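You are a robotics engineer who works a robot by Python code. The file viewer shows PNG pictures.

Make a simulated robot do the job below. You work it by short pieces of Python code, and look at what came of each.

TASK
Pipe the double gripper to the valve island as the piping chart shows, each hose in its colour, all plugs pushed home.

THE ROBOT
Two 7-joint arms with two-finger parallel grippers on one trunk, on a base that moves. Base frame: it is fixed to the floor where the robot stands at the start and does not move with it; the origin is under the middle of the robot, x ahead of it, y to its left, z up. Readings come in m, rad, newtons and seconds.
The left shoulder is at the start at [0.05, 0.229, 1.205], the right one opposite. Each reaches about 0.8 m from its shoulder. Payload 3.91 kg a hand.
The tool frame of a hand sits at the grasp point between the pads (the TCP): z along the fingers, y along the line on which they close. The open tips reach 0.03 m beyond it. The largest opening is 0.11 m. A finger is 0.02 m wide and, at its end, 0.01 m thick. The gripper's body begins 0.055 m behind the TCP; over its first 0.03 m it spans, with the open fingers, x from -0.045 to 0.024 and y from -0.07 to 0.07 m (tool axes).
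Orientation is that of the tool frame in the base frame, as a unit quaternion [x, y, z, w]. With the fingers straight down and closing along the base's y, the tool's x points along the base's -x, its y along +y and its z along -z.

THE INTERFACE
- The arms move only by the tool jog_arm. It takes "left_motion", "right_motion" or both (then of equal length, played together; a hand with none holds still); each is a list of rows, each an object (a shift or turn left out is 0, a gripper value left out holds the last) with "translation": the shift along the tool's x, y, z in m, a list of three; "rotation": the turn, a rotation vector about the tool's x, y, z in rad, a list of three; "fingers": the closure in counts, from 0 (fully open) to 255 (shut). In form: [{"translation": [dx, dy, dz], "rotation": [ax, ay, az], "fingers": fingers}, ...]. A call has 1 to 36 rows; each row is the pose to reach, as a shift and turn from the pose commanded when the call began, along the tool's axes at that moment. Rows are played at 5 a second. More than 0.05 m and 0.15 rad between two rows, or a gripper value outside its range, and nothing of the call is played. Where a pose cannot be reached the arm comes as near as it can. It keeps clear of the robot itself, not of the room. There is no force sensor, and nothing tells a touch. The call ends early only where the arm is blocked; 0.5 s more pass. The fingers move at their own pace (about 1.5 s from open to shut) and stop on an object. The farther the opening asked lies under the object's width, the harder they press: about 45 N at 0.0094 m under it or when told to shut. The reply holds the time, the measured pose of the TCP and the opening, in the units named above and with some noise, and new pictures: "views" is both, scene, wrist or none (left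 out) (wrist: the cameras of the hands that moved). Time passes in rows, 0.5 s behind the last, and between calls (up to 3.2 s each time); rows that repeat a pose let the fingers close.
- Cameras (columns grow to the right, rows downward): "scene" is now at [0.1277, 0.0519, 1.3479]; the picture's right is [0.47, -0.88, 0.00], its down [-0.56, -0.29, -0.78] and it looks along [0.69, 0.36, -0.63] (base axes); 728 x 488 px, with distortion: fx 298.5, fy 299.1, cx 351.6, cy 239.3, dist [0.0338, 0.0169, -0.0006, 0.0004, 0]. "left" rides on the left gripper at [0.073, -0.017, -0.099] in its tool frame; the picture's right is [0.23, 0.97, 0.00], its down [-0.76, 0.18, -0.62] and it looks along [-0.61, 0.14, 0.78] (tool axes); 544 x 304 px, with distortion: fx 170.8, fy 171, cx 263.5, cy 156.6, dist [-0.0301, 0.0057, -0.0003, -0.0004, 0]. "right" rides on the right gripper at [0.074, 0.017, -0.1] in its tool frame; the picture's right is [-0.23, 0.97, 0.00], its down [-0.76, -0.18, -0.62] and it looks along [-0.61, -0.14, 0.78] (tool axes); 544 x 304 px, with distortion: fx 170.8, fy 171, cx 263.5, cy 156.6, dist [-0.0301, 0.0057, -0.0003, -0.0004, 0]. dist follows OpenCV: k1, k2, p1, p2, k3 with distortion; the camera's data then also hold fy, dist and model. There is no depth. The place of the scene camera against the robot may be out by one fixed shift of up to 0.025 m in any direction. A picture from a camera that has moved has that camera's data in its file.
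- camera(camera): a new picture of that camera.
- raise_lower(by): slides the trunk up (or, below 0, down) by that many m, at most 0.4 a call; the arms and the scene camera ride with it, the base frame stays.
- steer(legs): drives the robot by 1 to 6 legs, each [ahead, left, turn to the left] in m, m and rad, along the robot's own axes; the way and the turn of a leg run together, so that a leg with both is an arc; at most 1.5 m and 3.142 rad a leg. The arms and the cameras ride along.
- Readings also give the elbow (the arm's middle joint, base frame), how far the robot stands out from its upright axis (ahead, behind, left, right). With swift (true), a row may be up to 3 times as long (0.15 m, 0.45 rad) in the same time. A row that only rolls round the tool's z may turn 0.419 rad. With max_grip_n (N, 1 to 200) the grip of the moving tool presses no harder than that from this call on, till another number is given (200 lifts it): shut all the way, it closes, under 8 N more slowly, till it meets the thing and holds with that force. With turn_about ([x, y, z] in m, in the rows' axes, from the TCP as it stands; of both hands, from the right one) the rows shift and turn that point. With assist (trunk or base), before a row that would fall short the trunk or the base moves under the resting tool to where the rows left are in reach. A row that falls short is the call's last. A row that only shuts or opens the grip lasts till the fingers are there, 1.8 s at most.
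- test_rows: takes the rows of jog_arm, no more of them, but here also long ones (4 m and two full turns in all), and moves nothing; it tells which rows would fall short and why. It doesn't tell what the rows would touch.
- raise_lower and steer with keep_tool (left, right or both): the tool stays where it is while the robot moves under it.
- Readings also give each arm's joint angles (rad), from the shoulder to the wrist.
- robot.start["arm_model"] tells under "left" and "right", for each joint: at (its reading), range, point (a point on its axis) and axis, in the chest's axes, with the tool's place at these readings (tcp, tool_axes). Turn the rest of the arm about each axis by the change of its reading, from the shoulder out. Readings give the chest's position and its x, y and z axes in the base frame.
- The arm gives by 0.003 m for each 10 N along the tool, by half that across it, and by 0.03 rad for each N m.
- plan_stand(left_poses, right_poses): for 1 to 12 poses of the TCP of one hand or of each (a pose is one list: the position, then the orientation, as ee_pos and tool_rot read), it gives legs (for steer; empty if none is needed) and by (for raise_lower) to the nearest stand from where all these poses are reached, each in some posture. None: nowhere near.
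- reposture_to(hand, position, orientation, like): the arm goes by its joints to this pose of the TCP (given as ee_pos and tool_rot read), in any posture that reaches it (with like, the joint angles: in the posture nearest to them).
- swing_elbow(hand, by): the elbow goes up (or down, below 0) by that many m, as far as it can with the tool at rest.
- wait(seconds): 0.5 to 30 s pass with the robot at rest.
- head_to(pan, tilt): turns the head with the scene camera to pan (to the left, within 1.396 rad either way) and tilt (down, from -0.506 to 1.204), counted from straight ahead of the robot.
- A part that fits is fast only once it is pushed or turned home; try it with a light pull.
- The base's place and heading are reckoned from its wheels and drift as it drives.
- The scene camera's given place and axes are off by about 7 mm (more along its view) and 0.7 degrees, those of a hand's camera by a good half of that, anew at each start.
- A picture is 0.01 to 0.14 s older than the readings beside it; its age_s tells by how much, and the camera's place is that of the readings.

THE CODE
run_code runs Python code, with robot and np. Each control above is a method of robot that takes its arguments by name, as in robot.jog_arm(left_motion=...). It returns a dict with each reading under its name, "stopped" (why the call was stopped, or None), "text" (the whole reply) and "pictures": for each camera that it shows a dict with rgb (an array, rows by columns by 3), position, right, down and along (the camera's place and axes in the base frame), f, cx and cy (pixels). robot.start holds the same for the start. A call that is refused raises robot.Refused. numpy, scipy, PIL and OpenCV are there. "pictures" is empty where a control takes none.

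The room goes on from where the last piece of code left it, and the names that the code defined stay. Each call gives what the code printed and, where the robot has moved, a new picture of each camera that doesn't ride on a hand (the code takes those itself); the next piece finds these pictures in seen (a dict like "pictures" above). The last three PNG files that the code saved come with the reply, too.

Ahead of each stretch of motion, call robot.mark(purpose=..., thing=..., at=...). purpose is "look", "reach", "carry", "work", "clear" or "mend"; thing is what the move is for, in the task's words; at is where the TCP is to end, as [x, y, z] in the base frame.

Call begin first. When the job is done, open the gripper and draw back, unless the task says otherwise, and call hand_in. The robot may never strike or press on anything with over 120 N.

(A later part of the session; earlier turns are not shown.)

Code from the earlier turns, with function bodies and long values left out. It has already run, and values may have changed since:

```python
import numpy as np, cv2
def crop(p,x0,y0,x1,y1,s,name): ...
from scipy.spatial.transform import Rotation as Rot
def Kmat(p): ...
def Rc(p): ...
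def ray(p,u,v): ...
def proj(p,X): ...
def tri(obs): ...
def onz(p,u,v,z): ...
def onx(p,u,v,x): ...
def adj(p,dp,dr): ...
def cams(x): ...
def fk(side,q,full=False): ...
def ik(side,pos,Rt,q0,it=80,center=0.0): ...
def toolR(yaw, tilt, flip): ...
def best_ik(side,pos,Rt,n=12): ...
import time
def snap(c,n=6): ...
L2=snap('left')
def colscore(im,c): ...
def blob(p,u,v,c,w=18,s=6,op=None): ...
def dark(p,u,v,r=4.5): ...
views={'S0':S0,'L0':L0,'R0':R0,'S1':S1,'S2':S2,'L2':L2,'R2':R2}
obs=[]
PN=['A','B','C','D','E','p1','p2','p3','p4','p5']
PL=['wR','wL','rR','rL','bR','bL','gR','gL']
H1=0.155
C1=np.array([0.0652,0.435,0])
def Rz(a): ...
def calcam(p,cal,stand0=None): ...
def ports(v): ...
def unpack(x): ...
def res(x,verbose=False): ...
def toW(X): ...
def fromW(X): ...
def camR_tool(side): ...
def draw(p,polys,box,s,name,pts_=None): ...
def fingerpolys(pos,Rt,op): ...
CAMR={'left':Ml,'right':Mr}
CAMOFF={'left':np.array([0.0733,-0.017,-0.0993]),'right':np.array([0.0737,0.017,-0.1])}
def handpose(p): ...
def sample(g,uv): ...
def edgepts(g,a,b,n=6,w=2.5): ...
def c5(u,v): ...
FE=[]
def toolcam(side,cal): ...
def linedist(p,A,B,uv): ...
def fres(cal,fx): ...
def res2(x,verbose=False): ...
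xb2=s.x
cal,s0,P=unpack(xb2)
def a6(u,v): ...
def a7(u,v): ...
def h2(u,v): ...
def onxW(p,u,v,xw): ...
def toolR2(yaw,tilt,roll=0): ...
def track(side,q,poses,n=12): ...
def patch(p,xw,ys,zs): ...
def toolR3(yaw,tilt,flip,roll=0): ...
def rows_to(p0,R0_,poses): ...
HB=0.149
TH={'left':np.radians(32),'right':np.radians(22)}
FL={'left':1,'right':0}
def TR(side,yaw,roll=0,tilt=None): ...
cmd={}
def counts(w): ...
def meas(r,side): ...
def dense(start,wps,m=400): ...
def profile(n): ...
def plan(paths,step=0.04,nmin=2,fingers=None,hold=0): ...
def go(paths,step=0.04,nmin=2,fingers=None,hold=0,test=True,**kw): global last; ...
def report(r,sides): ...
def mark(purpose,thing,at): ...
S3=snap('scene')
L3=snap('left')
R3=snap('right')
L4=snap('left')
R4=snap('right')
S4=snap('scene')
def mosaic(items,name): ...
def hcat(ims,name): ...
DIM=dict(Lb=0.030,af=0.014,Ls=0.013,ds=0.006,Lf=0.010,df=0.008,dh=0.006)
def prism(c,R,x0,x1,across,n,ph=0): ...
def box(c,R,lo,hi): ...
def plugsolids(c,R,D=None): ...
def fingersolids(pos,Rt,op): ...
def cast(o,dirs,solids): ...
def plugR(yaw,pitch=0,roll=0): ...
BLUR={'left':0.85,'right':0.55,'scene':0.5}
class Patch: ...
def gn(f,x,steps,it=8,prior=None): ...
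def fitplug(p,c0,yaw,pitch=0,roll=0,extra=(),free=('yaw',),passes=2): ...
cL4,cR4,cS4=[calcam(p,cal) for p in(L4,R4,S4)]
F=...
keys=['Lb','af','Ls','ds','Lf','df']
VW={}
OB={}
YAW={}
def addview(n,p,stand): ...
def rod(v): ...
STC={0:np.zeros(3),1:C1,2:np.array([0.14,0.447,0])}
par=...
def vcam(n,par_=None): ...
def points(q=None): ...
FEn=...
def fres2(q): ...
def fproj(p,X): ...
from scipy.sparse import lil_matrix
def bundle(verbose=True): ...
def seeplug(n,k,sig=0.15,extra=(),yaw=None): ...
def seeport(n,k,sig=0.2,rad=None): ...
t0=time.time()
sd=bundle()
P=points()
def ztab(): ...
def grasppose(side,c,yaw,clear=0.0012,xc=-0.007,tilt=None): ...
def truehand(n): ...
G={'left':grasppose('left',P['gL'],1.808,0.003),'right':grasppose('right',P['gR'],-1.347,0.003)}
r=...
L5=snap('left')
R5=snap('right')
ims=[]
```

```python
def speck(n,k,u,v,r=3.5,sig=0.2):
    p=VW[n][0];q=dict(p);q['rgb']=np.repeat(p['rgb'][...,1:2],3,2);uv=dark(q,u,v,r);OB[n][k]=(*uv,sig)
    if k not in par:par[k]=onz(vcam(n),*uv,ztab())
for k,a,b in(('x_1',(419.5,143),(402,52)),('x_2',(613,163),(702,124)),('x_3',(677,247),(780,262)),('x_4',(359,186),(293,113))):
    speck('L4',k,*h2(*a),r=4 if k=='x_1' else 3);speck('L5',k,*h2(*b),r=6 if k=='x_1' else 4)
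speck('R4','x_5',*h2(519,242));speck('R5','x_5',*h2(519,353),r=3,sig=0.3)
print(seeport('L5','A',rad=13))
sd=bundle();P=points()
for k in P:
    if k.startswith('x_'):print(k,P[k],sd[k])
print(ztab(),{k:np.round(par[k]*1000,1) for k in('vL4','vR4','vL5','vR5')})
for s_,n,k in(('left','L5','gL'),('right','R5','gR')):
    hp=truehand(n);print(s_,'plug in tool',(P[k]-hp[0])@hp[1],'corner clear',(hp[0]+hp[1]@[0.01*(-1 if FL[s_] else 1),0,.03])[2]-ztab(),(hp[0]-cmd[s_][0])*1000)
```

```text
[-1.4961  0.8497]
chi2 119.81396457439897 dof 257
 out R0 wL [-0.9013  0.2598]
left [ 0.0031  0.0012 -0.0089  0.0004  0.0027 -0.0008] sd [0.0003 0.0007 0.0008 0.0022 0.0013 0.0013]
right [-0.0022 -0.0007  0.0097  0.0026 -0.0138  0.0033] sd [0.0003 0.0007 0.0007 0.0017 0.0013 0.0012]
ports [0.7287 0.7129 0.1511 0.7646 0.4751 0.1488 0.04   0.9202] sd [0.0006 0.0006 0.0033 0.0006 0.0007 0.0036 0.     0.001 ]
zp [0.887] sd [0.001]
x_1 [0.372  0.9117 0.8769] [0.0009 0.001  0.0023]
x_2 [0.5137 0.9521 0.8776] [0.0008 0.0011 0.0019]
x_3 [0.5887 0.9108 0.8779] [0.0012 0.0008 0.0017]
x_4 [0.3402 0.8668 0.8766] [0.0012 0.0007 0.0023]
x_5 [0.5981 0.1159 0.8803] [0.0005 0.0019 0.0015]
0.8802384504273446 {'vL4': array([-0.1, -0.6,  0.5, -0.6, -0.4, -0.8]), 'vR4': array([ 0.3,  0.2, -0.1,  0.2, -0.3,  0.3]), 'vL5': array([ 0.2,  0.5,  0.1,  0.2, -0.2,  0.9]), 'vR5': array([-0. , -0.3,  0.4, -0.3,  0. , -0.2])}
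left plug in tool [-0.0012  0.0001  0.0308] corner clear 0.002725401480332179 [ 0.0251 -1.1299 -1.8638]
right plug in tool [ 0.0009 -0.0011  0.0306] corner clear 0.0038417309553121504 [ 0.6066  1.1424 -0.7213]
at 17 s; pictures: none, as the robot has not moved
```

```python
tg={'left':(cmd['left'][0]+[0,0.0005,-0.0025],cmd['left'][1]),'right':(cmd['right'][0]+[-0.0008,0,-0.003],cmd['right'][1])}
mark('reach','green hose plugs',tg['left'][0])
r=go({s_:[tg[s_]] for s_ in tg},nmin=2,hold=3,fingers={'left':(0.6,255),'right':(0.6,255)})
L6=snap('left');R6=snap('right')
def inhand(p,side,op,c0=None,roll0=0,free=('yaw','roll','pitch','depth'),tilt=None):
    # fit the held plug in the tool frame
    c=toolcam(side,par);c['rgb']=p['rgb'];Rt=TR(side,0,tilt=tilt)
    # work in a frame with the plug's nominal axis along x and the TCP at the origin
    c['position']=Rt@c['position']
    for k in('right','down','along'):c[k]=Rt@c[k]
    c0=Rt@np.array([0,0,0.028]) if c0 is None else c0
    f=fitplug(c,c0,0,roll=roll0,extra=fingersolids(np.zeros(3),Rt,op),free=free);f['cam']=c;return f
ims=[]
for s_,p,k in(('left',L6,'gL'),('right',R6,'gR')):
    hp=handpose(p);c0=TR(s_,0)@((P[k]-hp[0])@hp[1]);c0[1]=0;print(s_,'expected',c0)
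    for r0 in(0,0.52):
        f=inhand(p,s_,r[s_+'_opening'],c0,r0);print('  ',f['c'],[round(f[a],3) for a in('yaw','pitch','roll','rms')])
    ims.append(f['pt'].show(8))
hcat(ims,'c.png');mosaic([(L6,(220,85,300,185),8),(R6,(228,85,308,185),8)],'a.png')
```

```text
t 18.8 stopped None chest z 1.2131
  left pos [0.4617 0.8329 0.9112] err mm [-0.7 -1.4 -1.8] rot err [ 0.002 -0.001  0.003] open 0.0144 q [ 1.56  0.93 -2.04  2.    1.16 -1.67 -0.33]
  right pos [0.6038 0.2349 0.914 ] err mm [-0.1  1.4  0.6] rot err [-0.004 -0.001  0.003] open 0.0143 q [ 1.71  0.77 -2.16  1.88 -1.83  1.41 -0.48]
left expected [ 0.0154  0.     -0.0263]
   [ 0.0144  0.0008 -0.0206] [np.float64(-0.016), np.float64(-0.086), np.float64(0.098), np.float64(5.172)]
   [ 0.0144  0.0009 -0.0207] [np.float64(-0.016), np.float64(-0.086), np.float64(0.108), np.float64(5.214)]
right expected [ 0.0101  0.     -0.0274]
   [ 0.0141 -0.0011 -0.0299] [np.float64(-0.003), np.float64(0.012), np.float64(-0.055), np.float64(4.536)]
   [ 0.0232 -0.0019 -0.0366] [np.float64(-0.029), np.float64(0.072), np.float64(1.013), np.float64(5.413)]
at 19 s; pictures: scene, c.png, a.png
```

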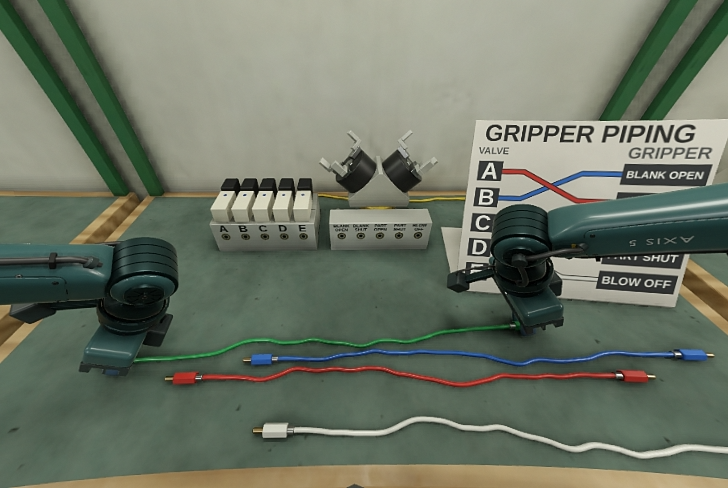

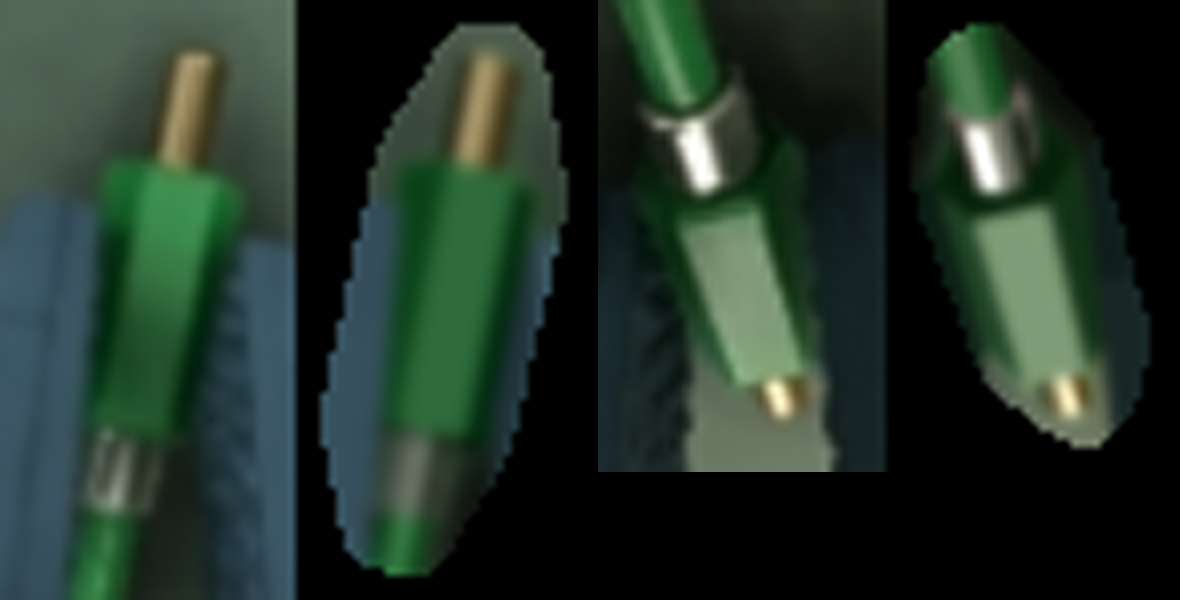

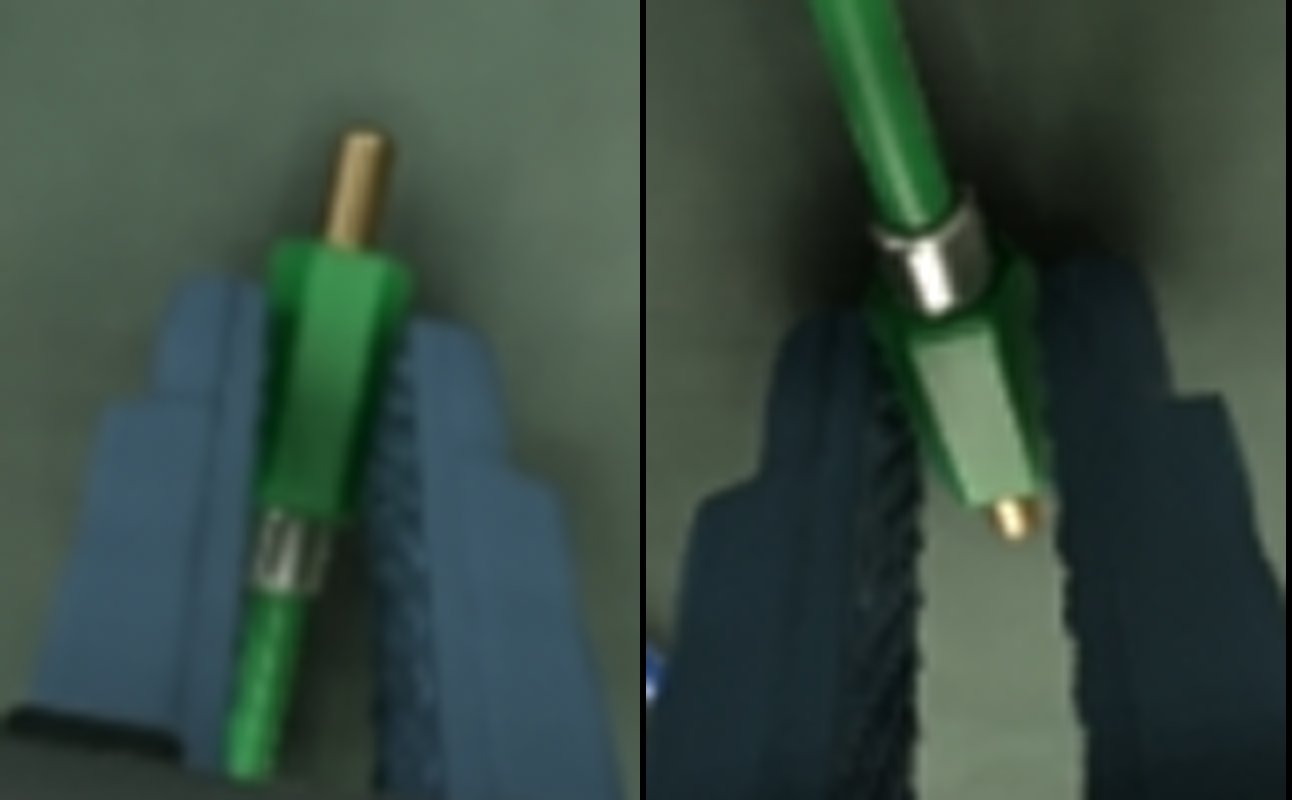

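```python
CIN={}
def setin(side,p,op,zin,x0=0.013,free=('yaw',),tilt=None):
    f=inhand(p,side,op,np.array([x0,0,zin]),0,free,tilt);o=f['cam']['position'];d_=f['c']-o;c=o+d_*(zin-o[2])/d_[2]
    CIN[side]=c;print(side,'in hand',c,'yaw %.3f pitch %.3f rms %.1f'%(f['yaw'],f['pitch'],f['rms']),f['uv']);return f
for s_,p,n0,p0 in(('left',L6,'L5',L5),('right',R6,'R5',R5)):
    zin=par['zp'][0]-handpose(p)[0][2];f=setin(s_,p,r[s_+'_opening'],zin)
HB=0.150
FW=np.array([np.cos(HB),np.sin(HB),0]);LW=np.array([-np.sin(HB),np.cos(HB),0]);UP=np.array([0,0,1.])
def handfor(side,c,yaw,roll=0,tilt=None):
    Q=Rz(yaw)@Rot.from_euler('x',roll).as_matrix();return c-Q@CIN[side],Q@TR(side,0,tilt=tilt)
def atport(side,k,gap,roll=0,off=(0,0),tilt=None):
    return handfor(side,points()[k]-FW*(DIM['Lb']/2+DIM['Ls']+gap)+LW*off[0]+UP*off[1],HB,roll,tilt)
def plugnow(side,tilt=None):
    p,R=cmd[side];Q=R@TR(side,0,tilt=tilt).T;return p+Q@CIN[side],np.arctan2(Q[1,0],Q[0,0])
def carrypath(side,k,gap,roll=0,h=0.065):
    c0,y0=plugnow(side);c1=points()[k]-FW*(DIM['Lb']/2+DIM['Ls']+gap);d_=c1-c0;df,dl=d_@FW,d_@LW;w=[]
    for ff,fl,z,fy in((0.0,0.06,0.03,0.03),(0.12,0.5,h,0.45),(0.5,0.92,h,0.88)):
        w.append(handfor(side,c0+FW*df*ff+LW*dl*fl+UP*z,y0+(HB-y0)*fy,roll*fy))
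    return w+[atport(side,k,gap,roll)]
paths={'left':carrypath('left','C',0.03),'right':carrypath('right','p4',0.03)}
mark('carry','green hose',paths['left'][-1][0])
r=go(paths,step=0.036)
L7=snap('left');R7=snap('right');S7=snap('scene');addview('L7',L7,2);addview('R7',R7,2)
crop(L7,0,0,544,304,2,'a.png');crop(R7,0,0,544,304,2,'b.png')
```

```text
left in hand [ 0.0152 -0.0001 -0.0262] yaw -0.001 pitch 0.000 rms 5.4 [259.5369 132.3668]
right in hand [ 0.0109 -0.0003 -0.0274] yaw -0.001 pitch 0.000 rms 4.6 [268.1196 131.1481]
t 23.4 stopped None chest z 1.2132
  left pos [0.659  0.7021 0.9462] err mm [ 2.2 -0.  -0.3] rot err [-0.003  0.002 -0.003] open 0.0144 q [ 1.68  0.66 -2.05  1.77  0.97 -0.95 -1.75]
  right pos [0.703  0.4239 0.9476] err mm [ 0.1 -1.7 -0. ] rot err [0.001 0.001 0.003] open 0.0143 q [ 1.7   0.44 -2.04  1.59 -1.85  1.01 -1.85]
at 23 s; pictures: scene, a.png, b.png
```

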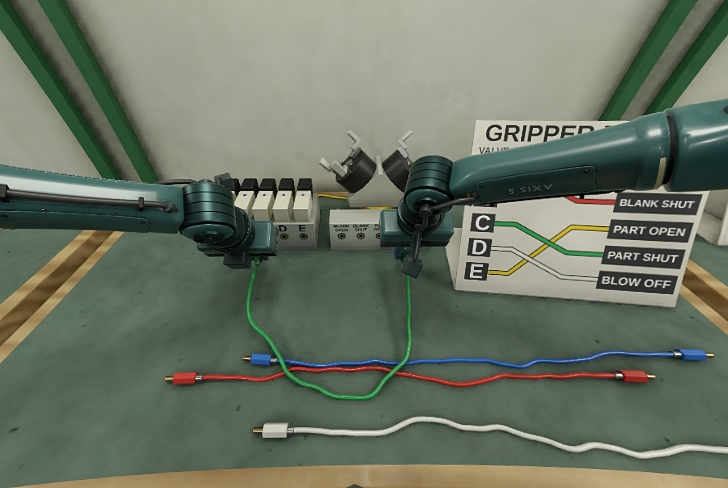

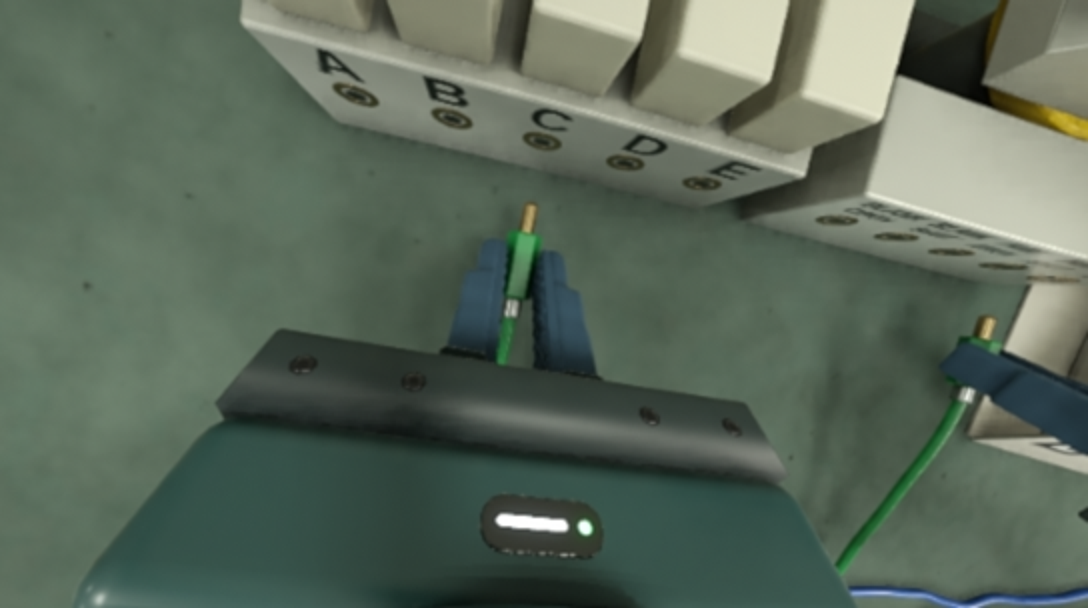

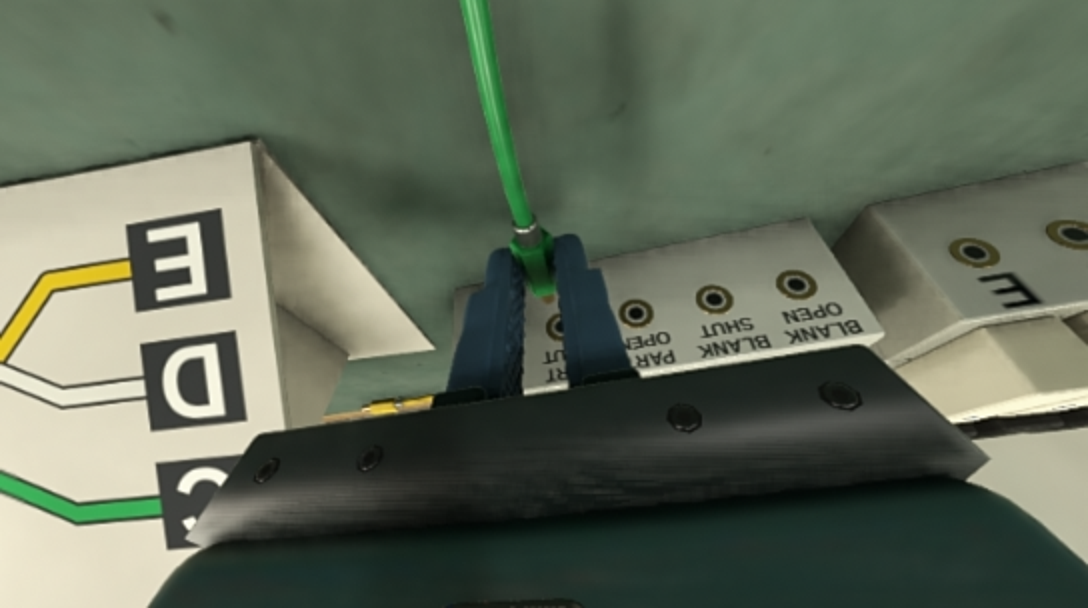

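```python
RAD=[0.0078,0.0050,0.0033]
def fitport(c,X,extra=(),free_r=False,rm=0.0098):
    X=np.array(X,float);ss=4
    for k in range(2):
        a=np.arange(16)*np.pi/8;ring=lambda r_:X+r_*(np.outer(np.cos(a),LW)+np.outer(np.sin(a),UP))
        uv=proj(c,ring(rm));H,W=c['rgb'].shape[:2]
        x0,y0=np.maximum(np.floor(uv.min(0)-4).astype(int),0);x1,y1=np.minimum(np.ceil(uv.max(0)+5).astype(int),[W,H]);w,h=x1-x0,y1-y0
        m=np.zeros((h,w),np.uint8);cv2.fillConvexPoly(m,cv2.convexHull(np.round((uv-[x0,y0])*16).astype(np.int32)),1,8,4);m=cv2.dilate(m,np.ones((3,3),np.uint8))
        U,V=np.meshgrid((np.arange(w*ss)+.5)/ss-.5+x0,(np.arange(h*ss)+.5)/ss-.5+y0)
        n=cv2.undistortPoints(np.c_[U.ravel(),V.ravel()][:,None],Kmat(c),np.array(c['dist'],float))[:,0];d_=np.c_[n,np.ones(len(n))]@Rc(c).T
        if len(extra):
            occ=(cast(c['position'],d_.astype(np.float32),list(extra))[0]>0).reshape(h,ss,w,ss).any((1,3));m[cv2.dilate(occ.astype(np.uint8),np.ones((5,5),np.uint8))>0]=0
        m=m>0
        if m.sum()<25:return None
        Q=c['position']+d_*(((X-c['position'])@FW)/(d_@FW))[:,None]-X;A_,B_=Q@LW,Q@UP
        I=c['rgb'][y0:y1,x0:x1].astype(float);yy,xx=np.mgrid[:h,:w]
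        def f(x):
            rr=np.hypot(A_-x[0],B_-x[1]);rs=x[2:] if free_r else RAD
            M=np.stack([cv2.GaussianBlur(np.clip((r_-rr)/.0002+.5,0,1).reshape(h,ss,w,ss).mean((1,3)),(0,0),BLUR[c['cam']]) for r_ in rs]+[np.ones((h,w)),xx/w,yy/h],2)[m]
            return (M@np.linalg.lstsq(M,I[m],rcond=None)[0]-I[m]).ravel()
        x,rms=gn(f,[0,0]+(RAD if free_r else []),[.0003]*(5 if free_r else 2),it=12);X=X+LW*x[0]+UP*x[1]
    return X,rms,x[2:]
def seeport2(n,k,sig=0.12,extra=(),**kw):
    c=vcam(n);X0=points()[k];o=fitport(c,X0,extra,**kw)
    if o is None:return
    OB[n][k]=(*proj(c,o[0])[0],sig);print(n,k,'dl,dz mm',np.round([(o[0]-X0)@LW*1000,(o[0]-X0)[2]*1000],2),round(o[1],1),o[2])
for k in('p1','p2','E'):seeport2('R7',k,free_r=True)
seeport2('L5','A',free_r=True)
mosaic([(R7,(240,100,420,190),8)],'a.png');mosaic([(L7,(160,20,380,125),7)],'b.png');mosaic([(L7,(400,90,544,215),9)],'c.png')
```

```text
R7 p1 dl,dz mm [0.59 1.59] 6.3 [0.0088 0.0043 0.0054]
R7 p2 dl,dz mm [0.76 1.55] 7.6 [0.0086 0.0044 0.0054]
R7 E dl,dz mm [-0.    1.56] 6.8 [0.0089 0.0053 0.0042]
L5 A dl,dz mm [-0.12 -0.5 ] 7.4 [0.0085 0.0058 0.0042]
at 23 s; pictures: a.png, b.png, c.png
```

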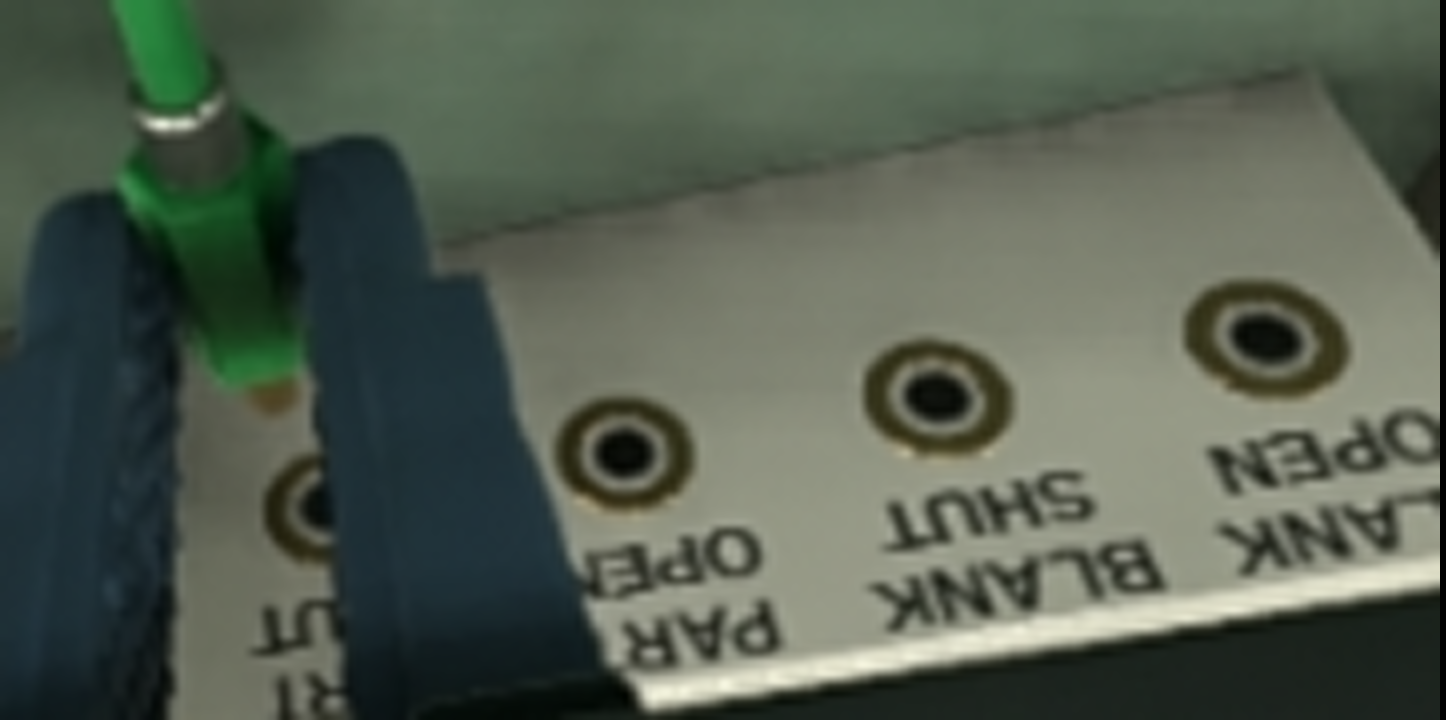

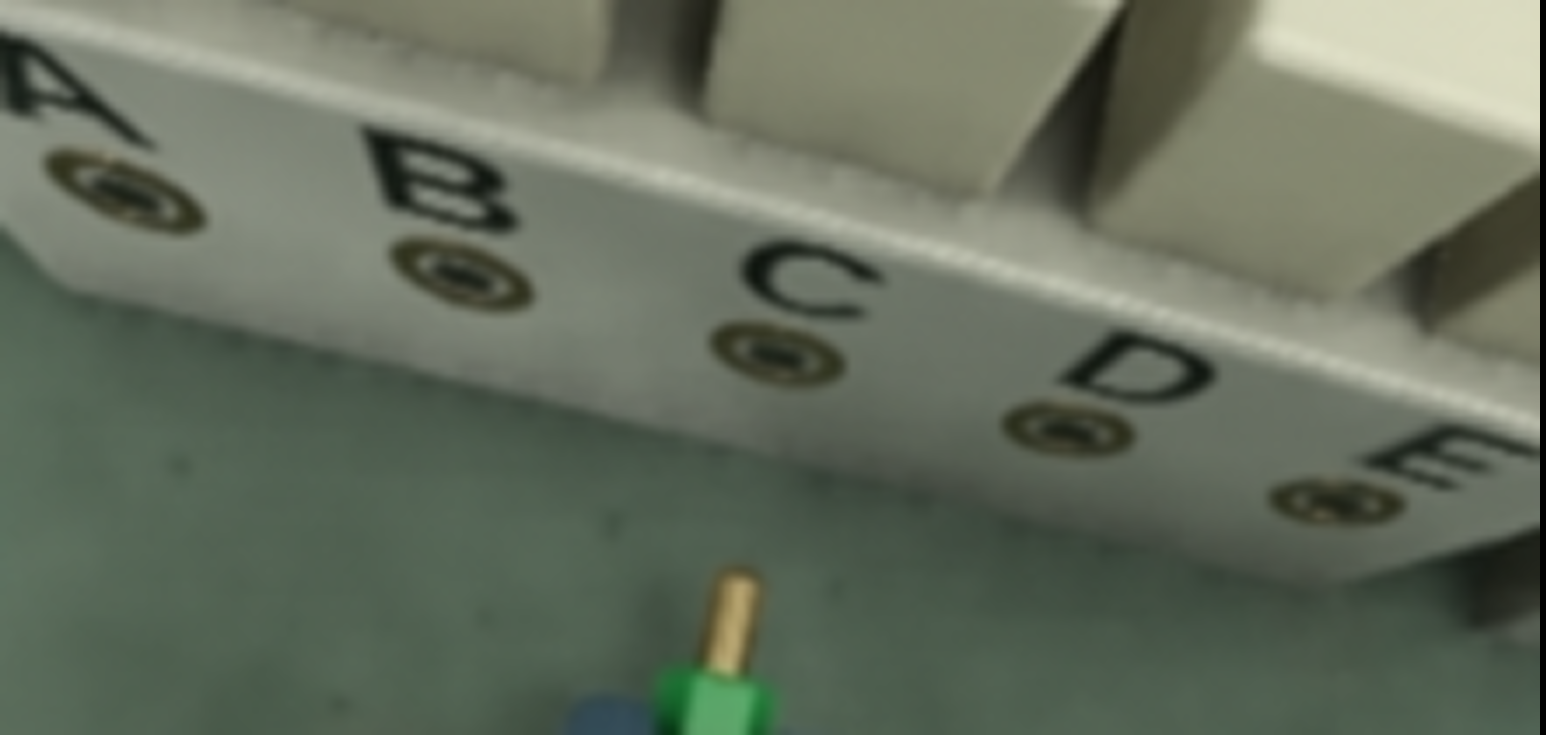

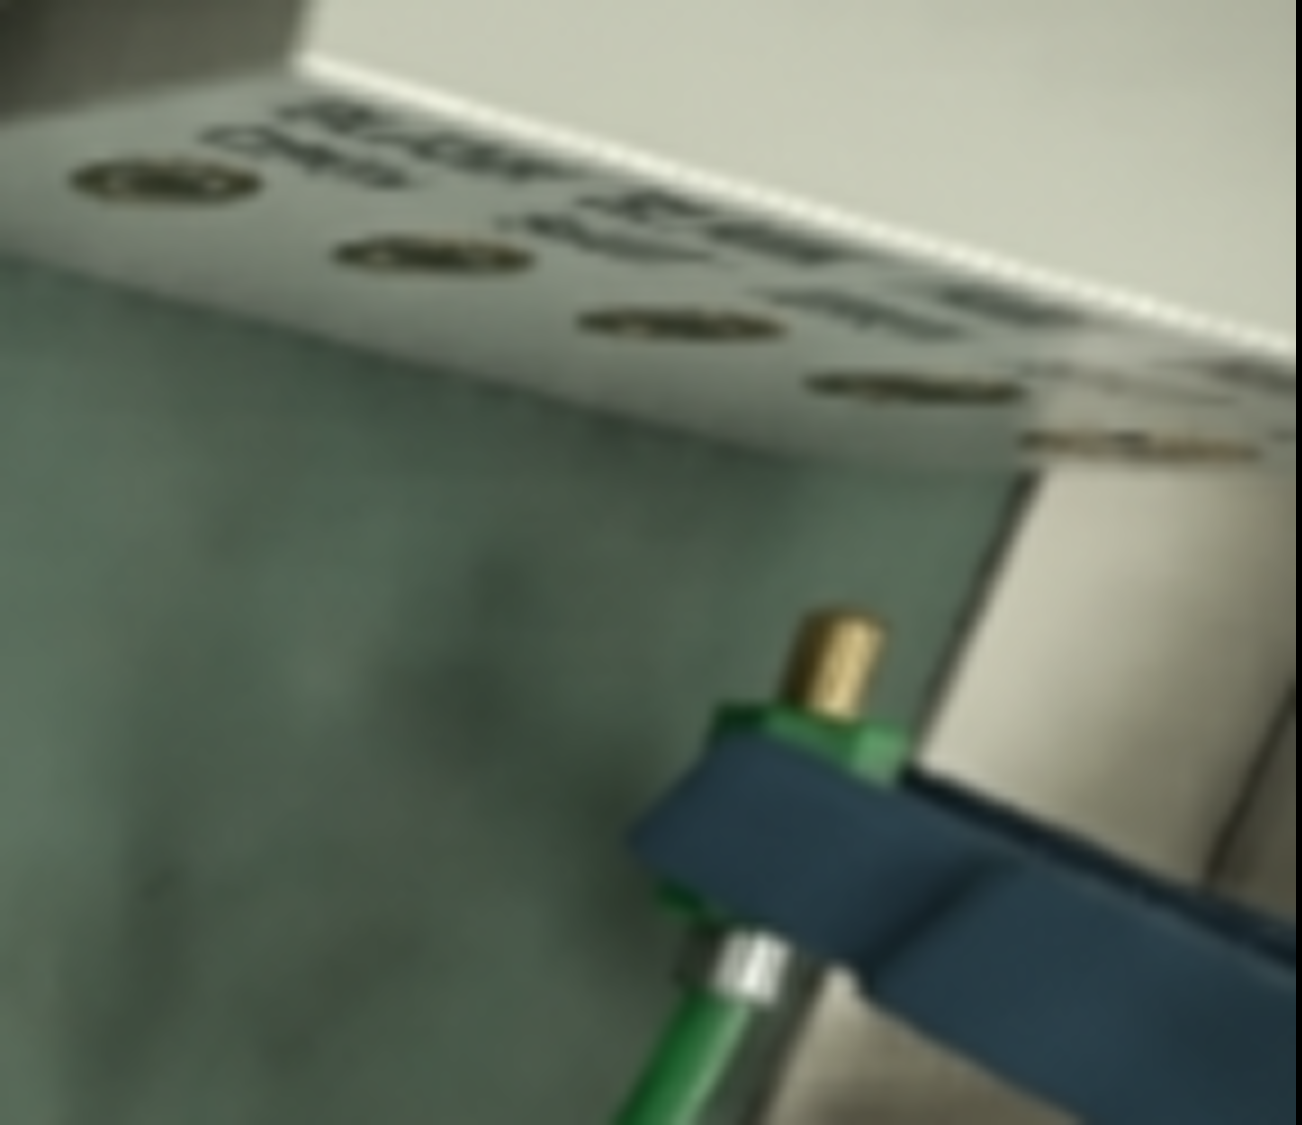

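```python
RAD[:]=[0.0087,0.0056,0.0041]
def heldsolids(side,p,op,tilt=None):
    hp=handpose(p);Q=hp[1]@TR(side,0,tilt=tilt).T
    return fingersolids(*hp,op)+plugsolids(hp[0]+Q@CIN[side],Q)
exR=heldsolids('right',R7,r['right_opening'])
for k in('p1','p2','p3','p4','E'):seeport2('R7',k,extra=exR,rm=0.0105,sig=0.12 if k!='p4' else 0.3)
for k in('A','B','C','D','E','p1','p2','p3','p4'):seeport2('L7',k,rm=0.0105,sig=0.12 if k[0]!='p' else 0.25)
seeport2('L5','A',rm=.0105);seeport2('L4','A',rm=.0105)
for k in PN:seeport2('S4',k,rm=.0105,sig=0.15)
sd=bundle();P=points();print({k:np.round(par[k]*1000,1) for k in('vL7','vR7','vL5','vR5','vL4','vR4')})
old=dict(CIN)
for s_,p,p6 in(('left',L7,L6),('right',R7,R6)):
    zin=par['zp'][0]-handpose(p6)[0][2];f=setin(s_,p,r[s_+'_opening'],zin)
def offsets(side,n,k,tilt=None,roll=0):
    hp=truehand(n);Q=hp[1]@TR(side,0,tilt=tilt).T;tip=hp[0]+Q@(CIN[side]+[DIM['Lb']/2+DIM['Ls'],0,0]);d_=points()[k]-tip
    o=np.array([d_@FW,d_@LW,d_[2]]);print(side,k,'port minus tip (fwd,left,up) mm',np.round(o*1000,1),'axis',np.round([Q[:,0]@LW,Q[2,0]],3));return o
offsets('left','L7','C');offsets('right','R7','p4')
hp=truehand('R7');Q=hp[1]@TR('right',0).T;c=hp[0]+Q@CIN['right']
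f=fitplug(vcam('L7'),c,HB,extra=fingersolids(*hp,r['right_opening']),free=('pitch',));d_=f['c']-c;print('right plug from left cam',d_@FW,d_@LW,d_[2],f['pitch'],f['rms'])
hcat([f['pt'].show(10)],'a.png')
```

```text
R7 p1 dl,dz mm [0.59 1.61] 6.2 []
R7 p2 dl,dz mm [0.78 1.54] 7.5 []
R7 p3 dl,dz mm [0.85 1.59] 6.5 []
R7 p4 dl,dz mm [1.01 1.71] 4.2 []
R7 E dl,dz mm [0.01 1.59] 6.9 []
L7 A dl,dz mm [0.82 0.28] 7.2 []
L7 B dl,dz mm [0.7  0.17] 6.5 []
L7 C dl,dz mm [0.59 0.24] 5.9 []
L7 D dl,dz mm [ 0.4  -0.04] 6.0 []
L7 E dl,dz mm [ 0.31 -0.16] 6.5 []
L7 p1 dl,dz mm [ 0.26 -0.18] 6.4 []
L7 p2 dl,dz mm [-0.11 -0.52] 7.7 []
L7 p3 dl,dz mm [ 0.2  -0.25] 6.9 []
L7 p4 dl,dz mm [0.16 0.03] 7.8 []
L5 A dl,dz mm [-0.11 -0.53] 7.3 []
L4 A dl,dz mm [ 0.09 -0.39] 4.8 []
S4 A dl,dz mm [0.11 0.28] 5.1 []
S4 B dl,dz mm [0.21 0.43] 5.5 []
S4 C dl,dz mm [0.09 0.1 ] 13.9 []
S4 D dl,dz mm [0.17 0.19] 13.6 []
S4 E dl,dz mm [0.16 0.16] 8.3 []
S4 p1 dl,dz mm [ 0.21 -0.04] 7.0 []
S4 p2 dl,dz mm [0.2  0.16] 7.1 []
S4 p3 dl,dz mm [0.14 0.09] 9.4 []
S4 p4 dl,dz mm [0.12 0.01] 8.0 []
S4 p5 dl,dz mm [ 0.02 -0.17] 8.5 []
chi2 126.70001894936206 dof 285
 out R0 wL [-0.8991  0.2811]
left [ 0.003   0.0008 -0.0096 -0.001   0.0036 -0.0014] sd [0.0002 0.0006 0.0006 0.0018 0.0009 0.0011]
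right [-0.0023 -0.0011  0.0092  0.0018 -0.013   0.0031] sd [0.0002 0.0006 0.0006 0.0015 0.0011 0.001 ]
ports [0.7284 0.7135 0.1509 0.7643 0.476  0.1495 0.04   0.9212] sd [0.0004 0.0003 0.0014 0.0004 0.0003 0.002  0.     0.0007]
zp [0.8877] sd [0.0008]
{'vL7': array([-0.2, -0.1, -0.1, -0.1,  0.1, -0.3]), 'vR7': array([-0.1, -0.2, -0.3, -0. ,  0.3, -0.1]), 'vL5': array([ 0.3,  0.6,  0.3,  0.2, -0.5,  1.3]), 'vR5': array([ 0.1, -0.4,  0.6, -0.4, -0.1, -0.1]), 'vL4': array([-0.2, -0.4,  0.6, -0.5, -0.4, -0.6]), 'vR4': array([ 0.4,  0.2, -0.1,  0.2, -0.3,  0.3])}
left in hand [ 0.015   0.0001 -0.0255] yaw -0.008 pitch 0.000 rms 6.1 [259.3514 132.7762]
right in hand [ 0.0102  0.0004 -0.0267] yaw 0.019 pitch 0.000 rms 6.1 [268.9921 131.5573]
left C port minus tip (fwd,left,up) mm [28.9  0.8 -0.2] axis [-0.002 -0.001]
right p4 port minus tip (fwd,left,up) mm [30.5  1.4 -0.3] axis [0.001 0.001]
right plug from left cam -0.0005653618190773839 -0.00038343388879591645 0.0007063619033499391 -0.07174860538869483 4.554746489470258
at 23 s; pictures: a.png
```

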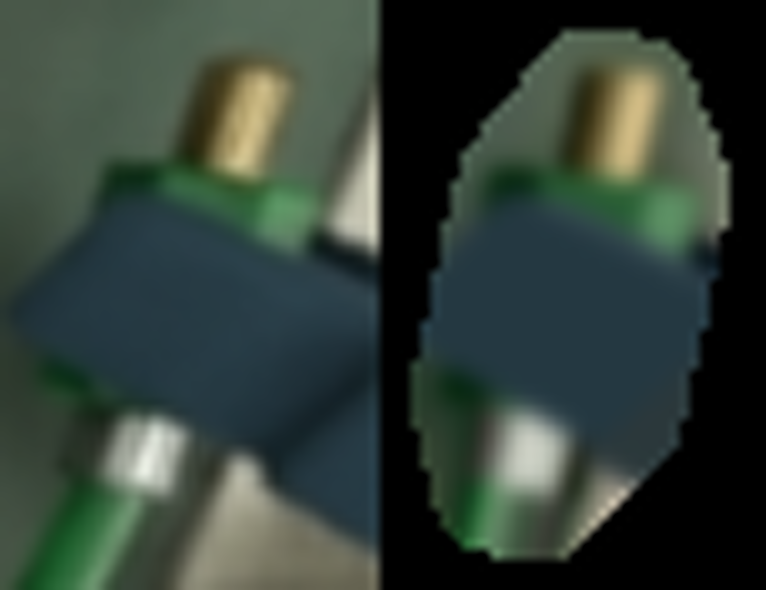

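```python
def shift(side,f=0,l=0,u=0):return (cmd[side][0]+FW*f+LW*l+UP*u,cmd[side][1])
oL=offsets('left','L7','C');oR=offsets('right','R7','p4')
tg={'left':shift('left',oL[0]-0.004,oL[1],oL[2]),'right':shift('right',oR[0]-0.004,oR[1],oR[2])}
mark('carry','green hose plugs',tg['left'][0])
r=go({s_:[tg[s_]] for s_ in tg},step=0.009,hold=1)
L8=snap('left');R8=snap('right');addview('L8',L8,2);addview('R8',R8,2)
exR=heldsolids('right',R8,r['right_opening']);exL=heldsolids('left',L8,r['left_opening'])
for k in('p1','p2','p3','E'):seeport2('R8',k,extra=exR,rm=0.0105)
for k in('A','B','C','D','E','p1','p2'):seeport2('L8',k,extra=exL,rm=0.0105,sig=0.12 if k[0]!='p' else 0.25)
sd=bundle();P=points()
oL=offsets('left','L8','C');oR=offsets('right','R8','p4')
def circ(c,Q,r_,n=24):a=np.arange(n+1)*2*np.pi/n;return [c+r_*(Q[:,1]*np.cos(t)+Q[:,2]*np.sin(t)) for t in a]
def wire(side,n,k,tilt=None):
    hp=truehand(n);Q=hp[1]@TR(side,0,tilt=tilt).T;c=hp[0]+Q@CIN[side];h=DIM['Lb']/2
    return [(circ(c+Q[:,0]*(h+DIM['Ls']),Q,.003),(0,255,255)),(circ(c+Q[:,0]*h,Q,.0078,6),(255,255,0)),(circ(c-Q[:,0]*h,Q,.0078,6),(255,255,0)),(circ(points()[k],Rz(HB),.0041),(255,0,0))]
def around(n,X,w,h):
    u,v=np.round(proj(vcam(n),X)[0]).astype(int);x0=int(np.clip(u-w,0,VW[n][0]['rgb'].shape[1]-2*w));y0=int(np.clip(v-h,0,VW[n][0]['rgb'].shape[0]-2*h));return (x0,y0,x0+2*w,y0+2*h)
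def portview(n,k,polys,w=24,h=34,s=10):return draw(vcam(n),polys,around(n,points()[k]-FW*0.012,w,h),s,None)
hcat([portview('L8','C',wire('left','L8','C')),portview('R8','p4',wire('right','R8','p4')),portview('L8','p4',wire('right','R8','p4'))],'a.png')
hcat([portview('L8','C',[]),portview('R8','p4',[]),portview('L8','p4',[])],'b.png')
```

```text
left C port minus tip (fwd,left,up) mm [28.9  0.8 -0.2] axis [-0.002 -0.001]
right p4 port minus tip (fwd,left,up) mm [30.5  1.4 -0.3] axis [0.001 0.001]
t 24.6 stopped None chest z 1.2132
  left pos [0.6811 0.7083 0.947 ] err mm [-0.2  1.7  0.7] rot err [-0.003  0.002 -0.003] open 0.0144 q [ 1.67  0.63 -2.04  1.66  1.02 -0.92 -1.83]
  right pos [0.73   0.4316 0.9467] err mm [ 1.2  0.7 -0.7] rot err [-0.001  0.001  0.001] open 0.0143 q [ 1.68  0.39 -2.02  1.45 -1.8   1.   -1.95]
R8 p1 dl,dz mm [-0.98  1.34] 6.3 []
R8 p2 dl,dz mm [-0.91  1.25] 6.1 []
R8 p3 dl,dz mm [-0.78  1.2 ] 7.7 []
R8 E dl,dz mm [-1.28  1.43] 7.3 []
L8 A dl,dz mm [ 0.12 -1.07] 6.2 []
L8 B dl,dz mm [ 0.38 -1.43] 5.9 []
L8 C dl,dz mm [ 0.4  -1.92] 5.3 []
L8 D dl,dz mm [-0.1  -1.55] 5.1 []
L8 E dl,dz mm [-0.9  -2.88] 6.1 []
L8 p1 dl,dz mm [-2.77 -2.93] 8.4 []
L8 p2 dl,dz mm [-3.1  -2.64] 6.6 []
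chi2 153.18122570566516 dof 307
 out R0 wL [-0.8885  0.261 ]
left [ 0.0032  0.0007 -0.0098 -0.0006  0.0028 -0.0016] sd [0.0002 0.0005 0.0006 0.0017 0.0009 0.001 ]
right [-0.0024 -0.0015  0.0092  0.0013 -0.0131  0.0029] sd [0.0002 0.0005 0.0006 0.0015 0.0011 0.0009]
ports [0.7286 0.7136 0.15   0.7644 0.4759 0.1496 0.04   0.9211] sd [0.0004 0.0003 0.0012 0.0004 0.0003 0.0018 0.     0.0007]
zp [0.8876] sd [0.0008]
left C port minus tip (fwd,left,up) mm [ 5.1 -0.9  0.3] axis [-0.005 -0.003]
right p4 port minus tip (fwd,left,up) mm [ 4.4 -1.3  0. ] axis [0.    0.001]
at 25 s; pictures: scene, a.png, b.png
```

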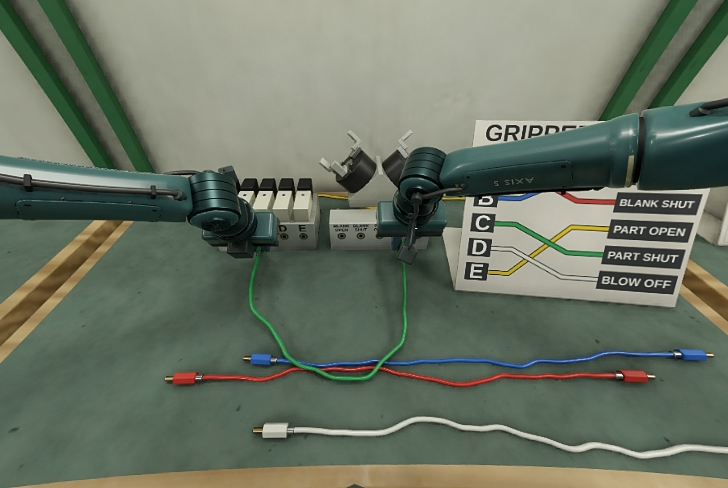

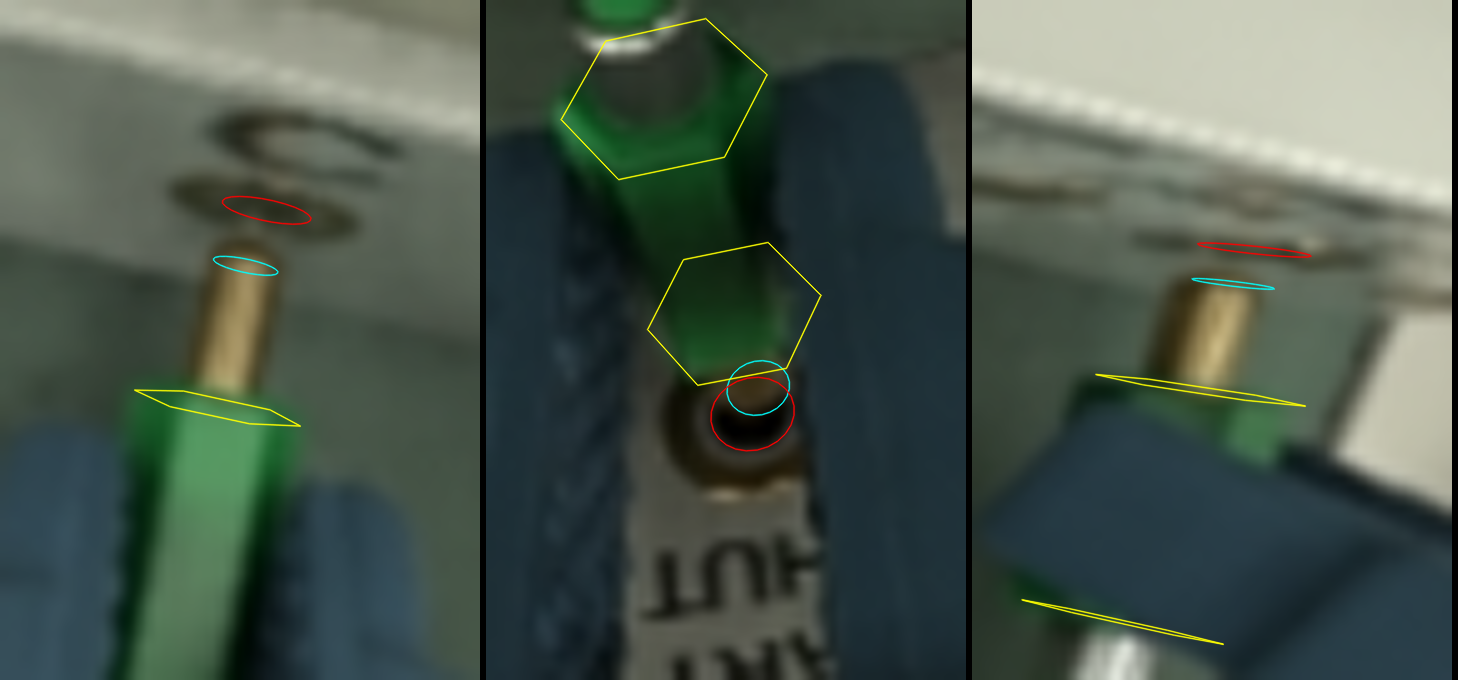

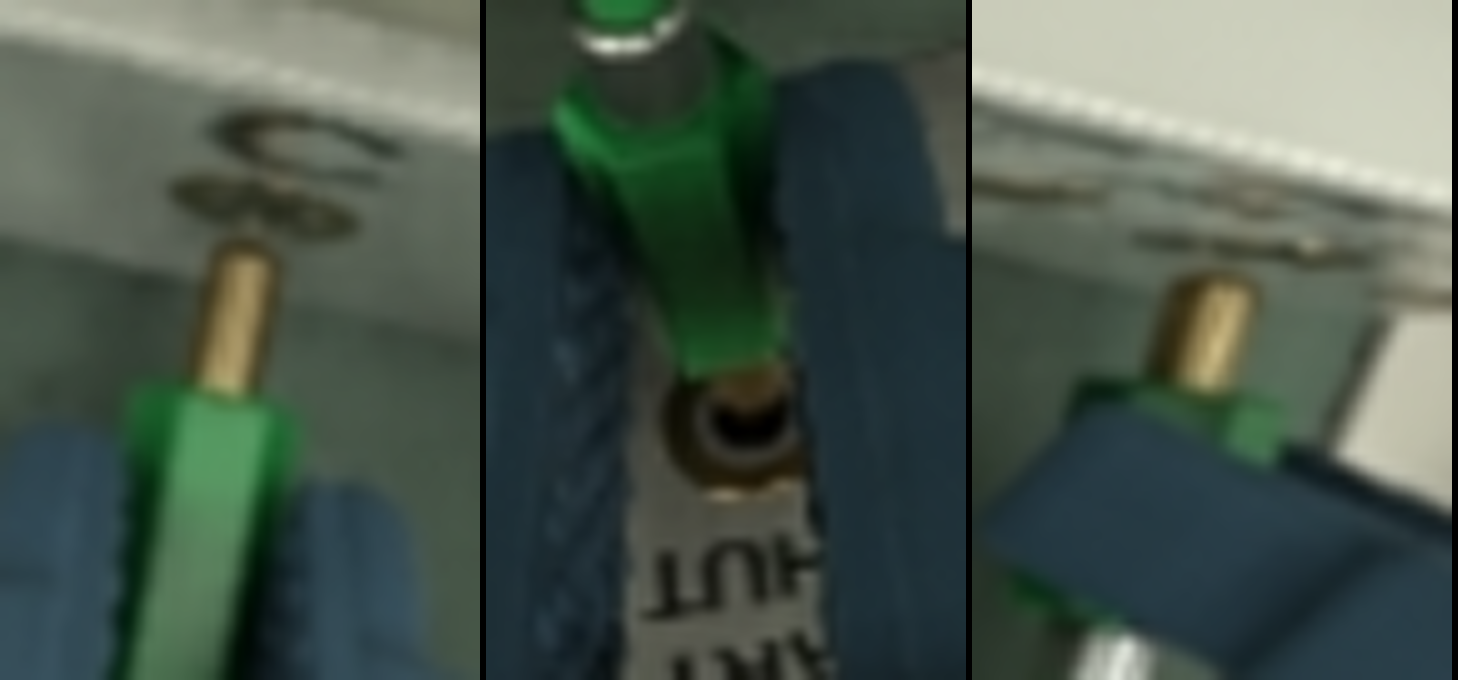

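```python
def ortho(n,z,xs,ys):
    X,Y=np.meshgrid(xs,ys);Pw=fromW(np.c_[X.ravel(),Y.ravel(),np.full(X.size,z)]);c=vcam(n)
    uv=fproj(c,Pw).reshape(X.shape+(2,));ok=((Pw-c['position'])@c['along']>0.03).reshape(X.shape)
    return np.stack([sample(c['rgb'][...,i],uv) for i in range(3)],2)*ok[...,None]
xs=np.arange(0.30,0.75,0.001);ys=np.arange(0.55,-0.45,-0.001)
ims=[np.clip((ortho(n,0.88,xs,ys)-40)*2,0,255).astype(np.uint8) for n in('S4','L7','L5','R7')]
hcat(ims,'a.png')
```

```text
at 25 s; pictures: a.png
```

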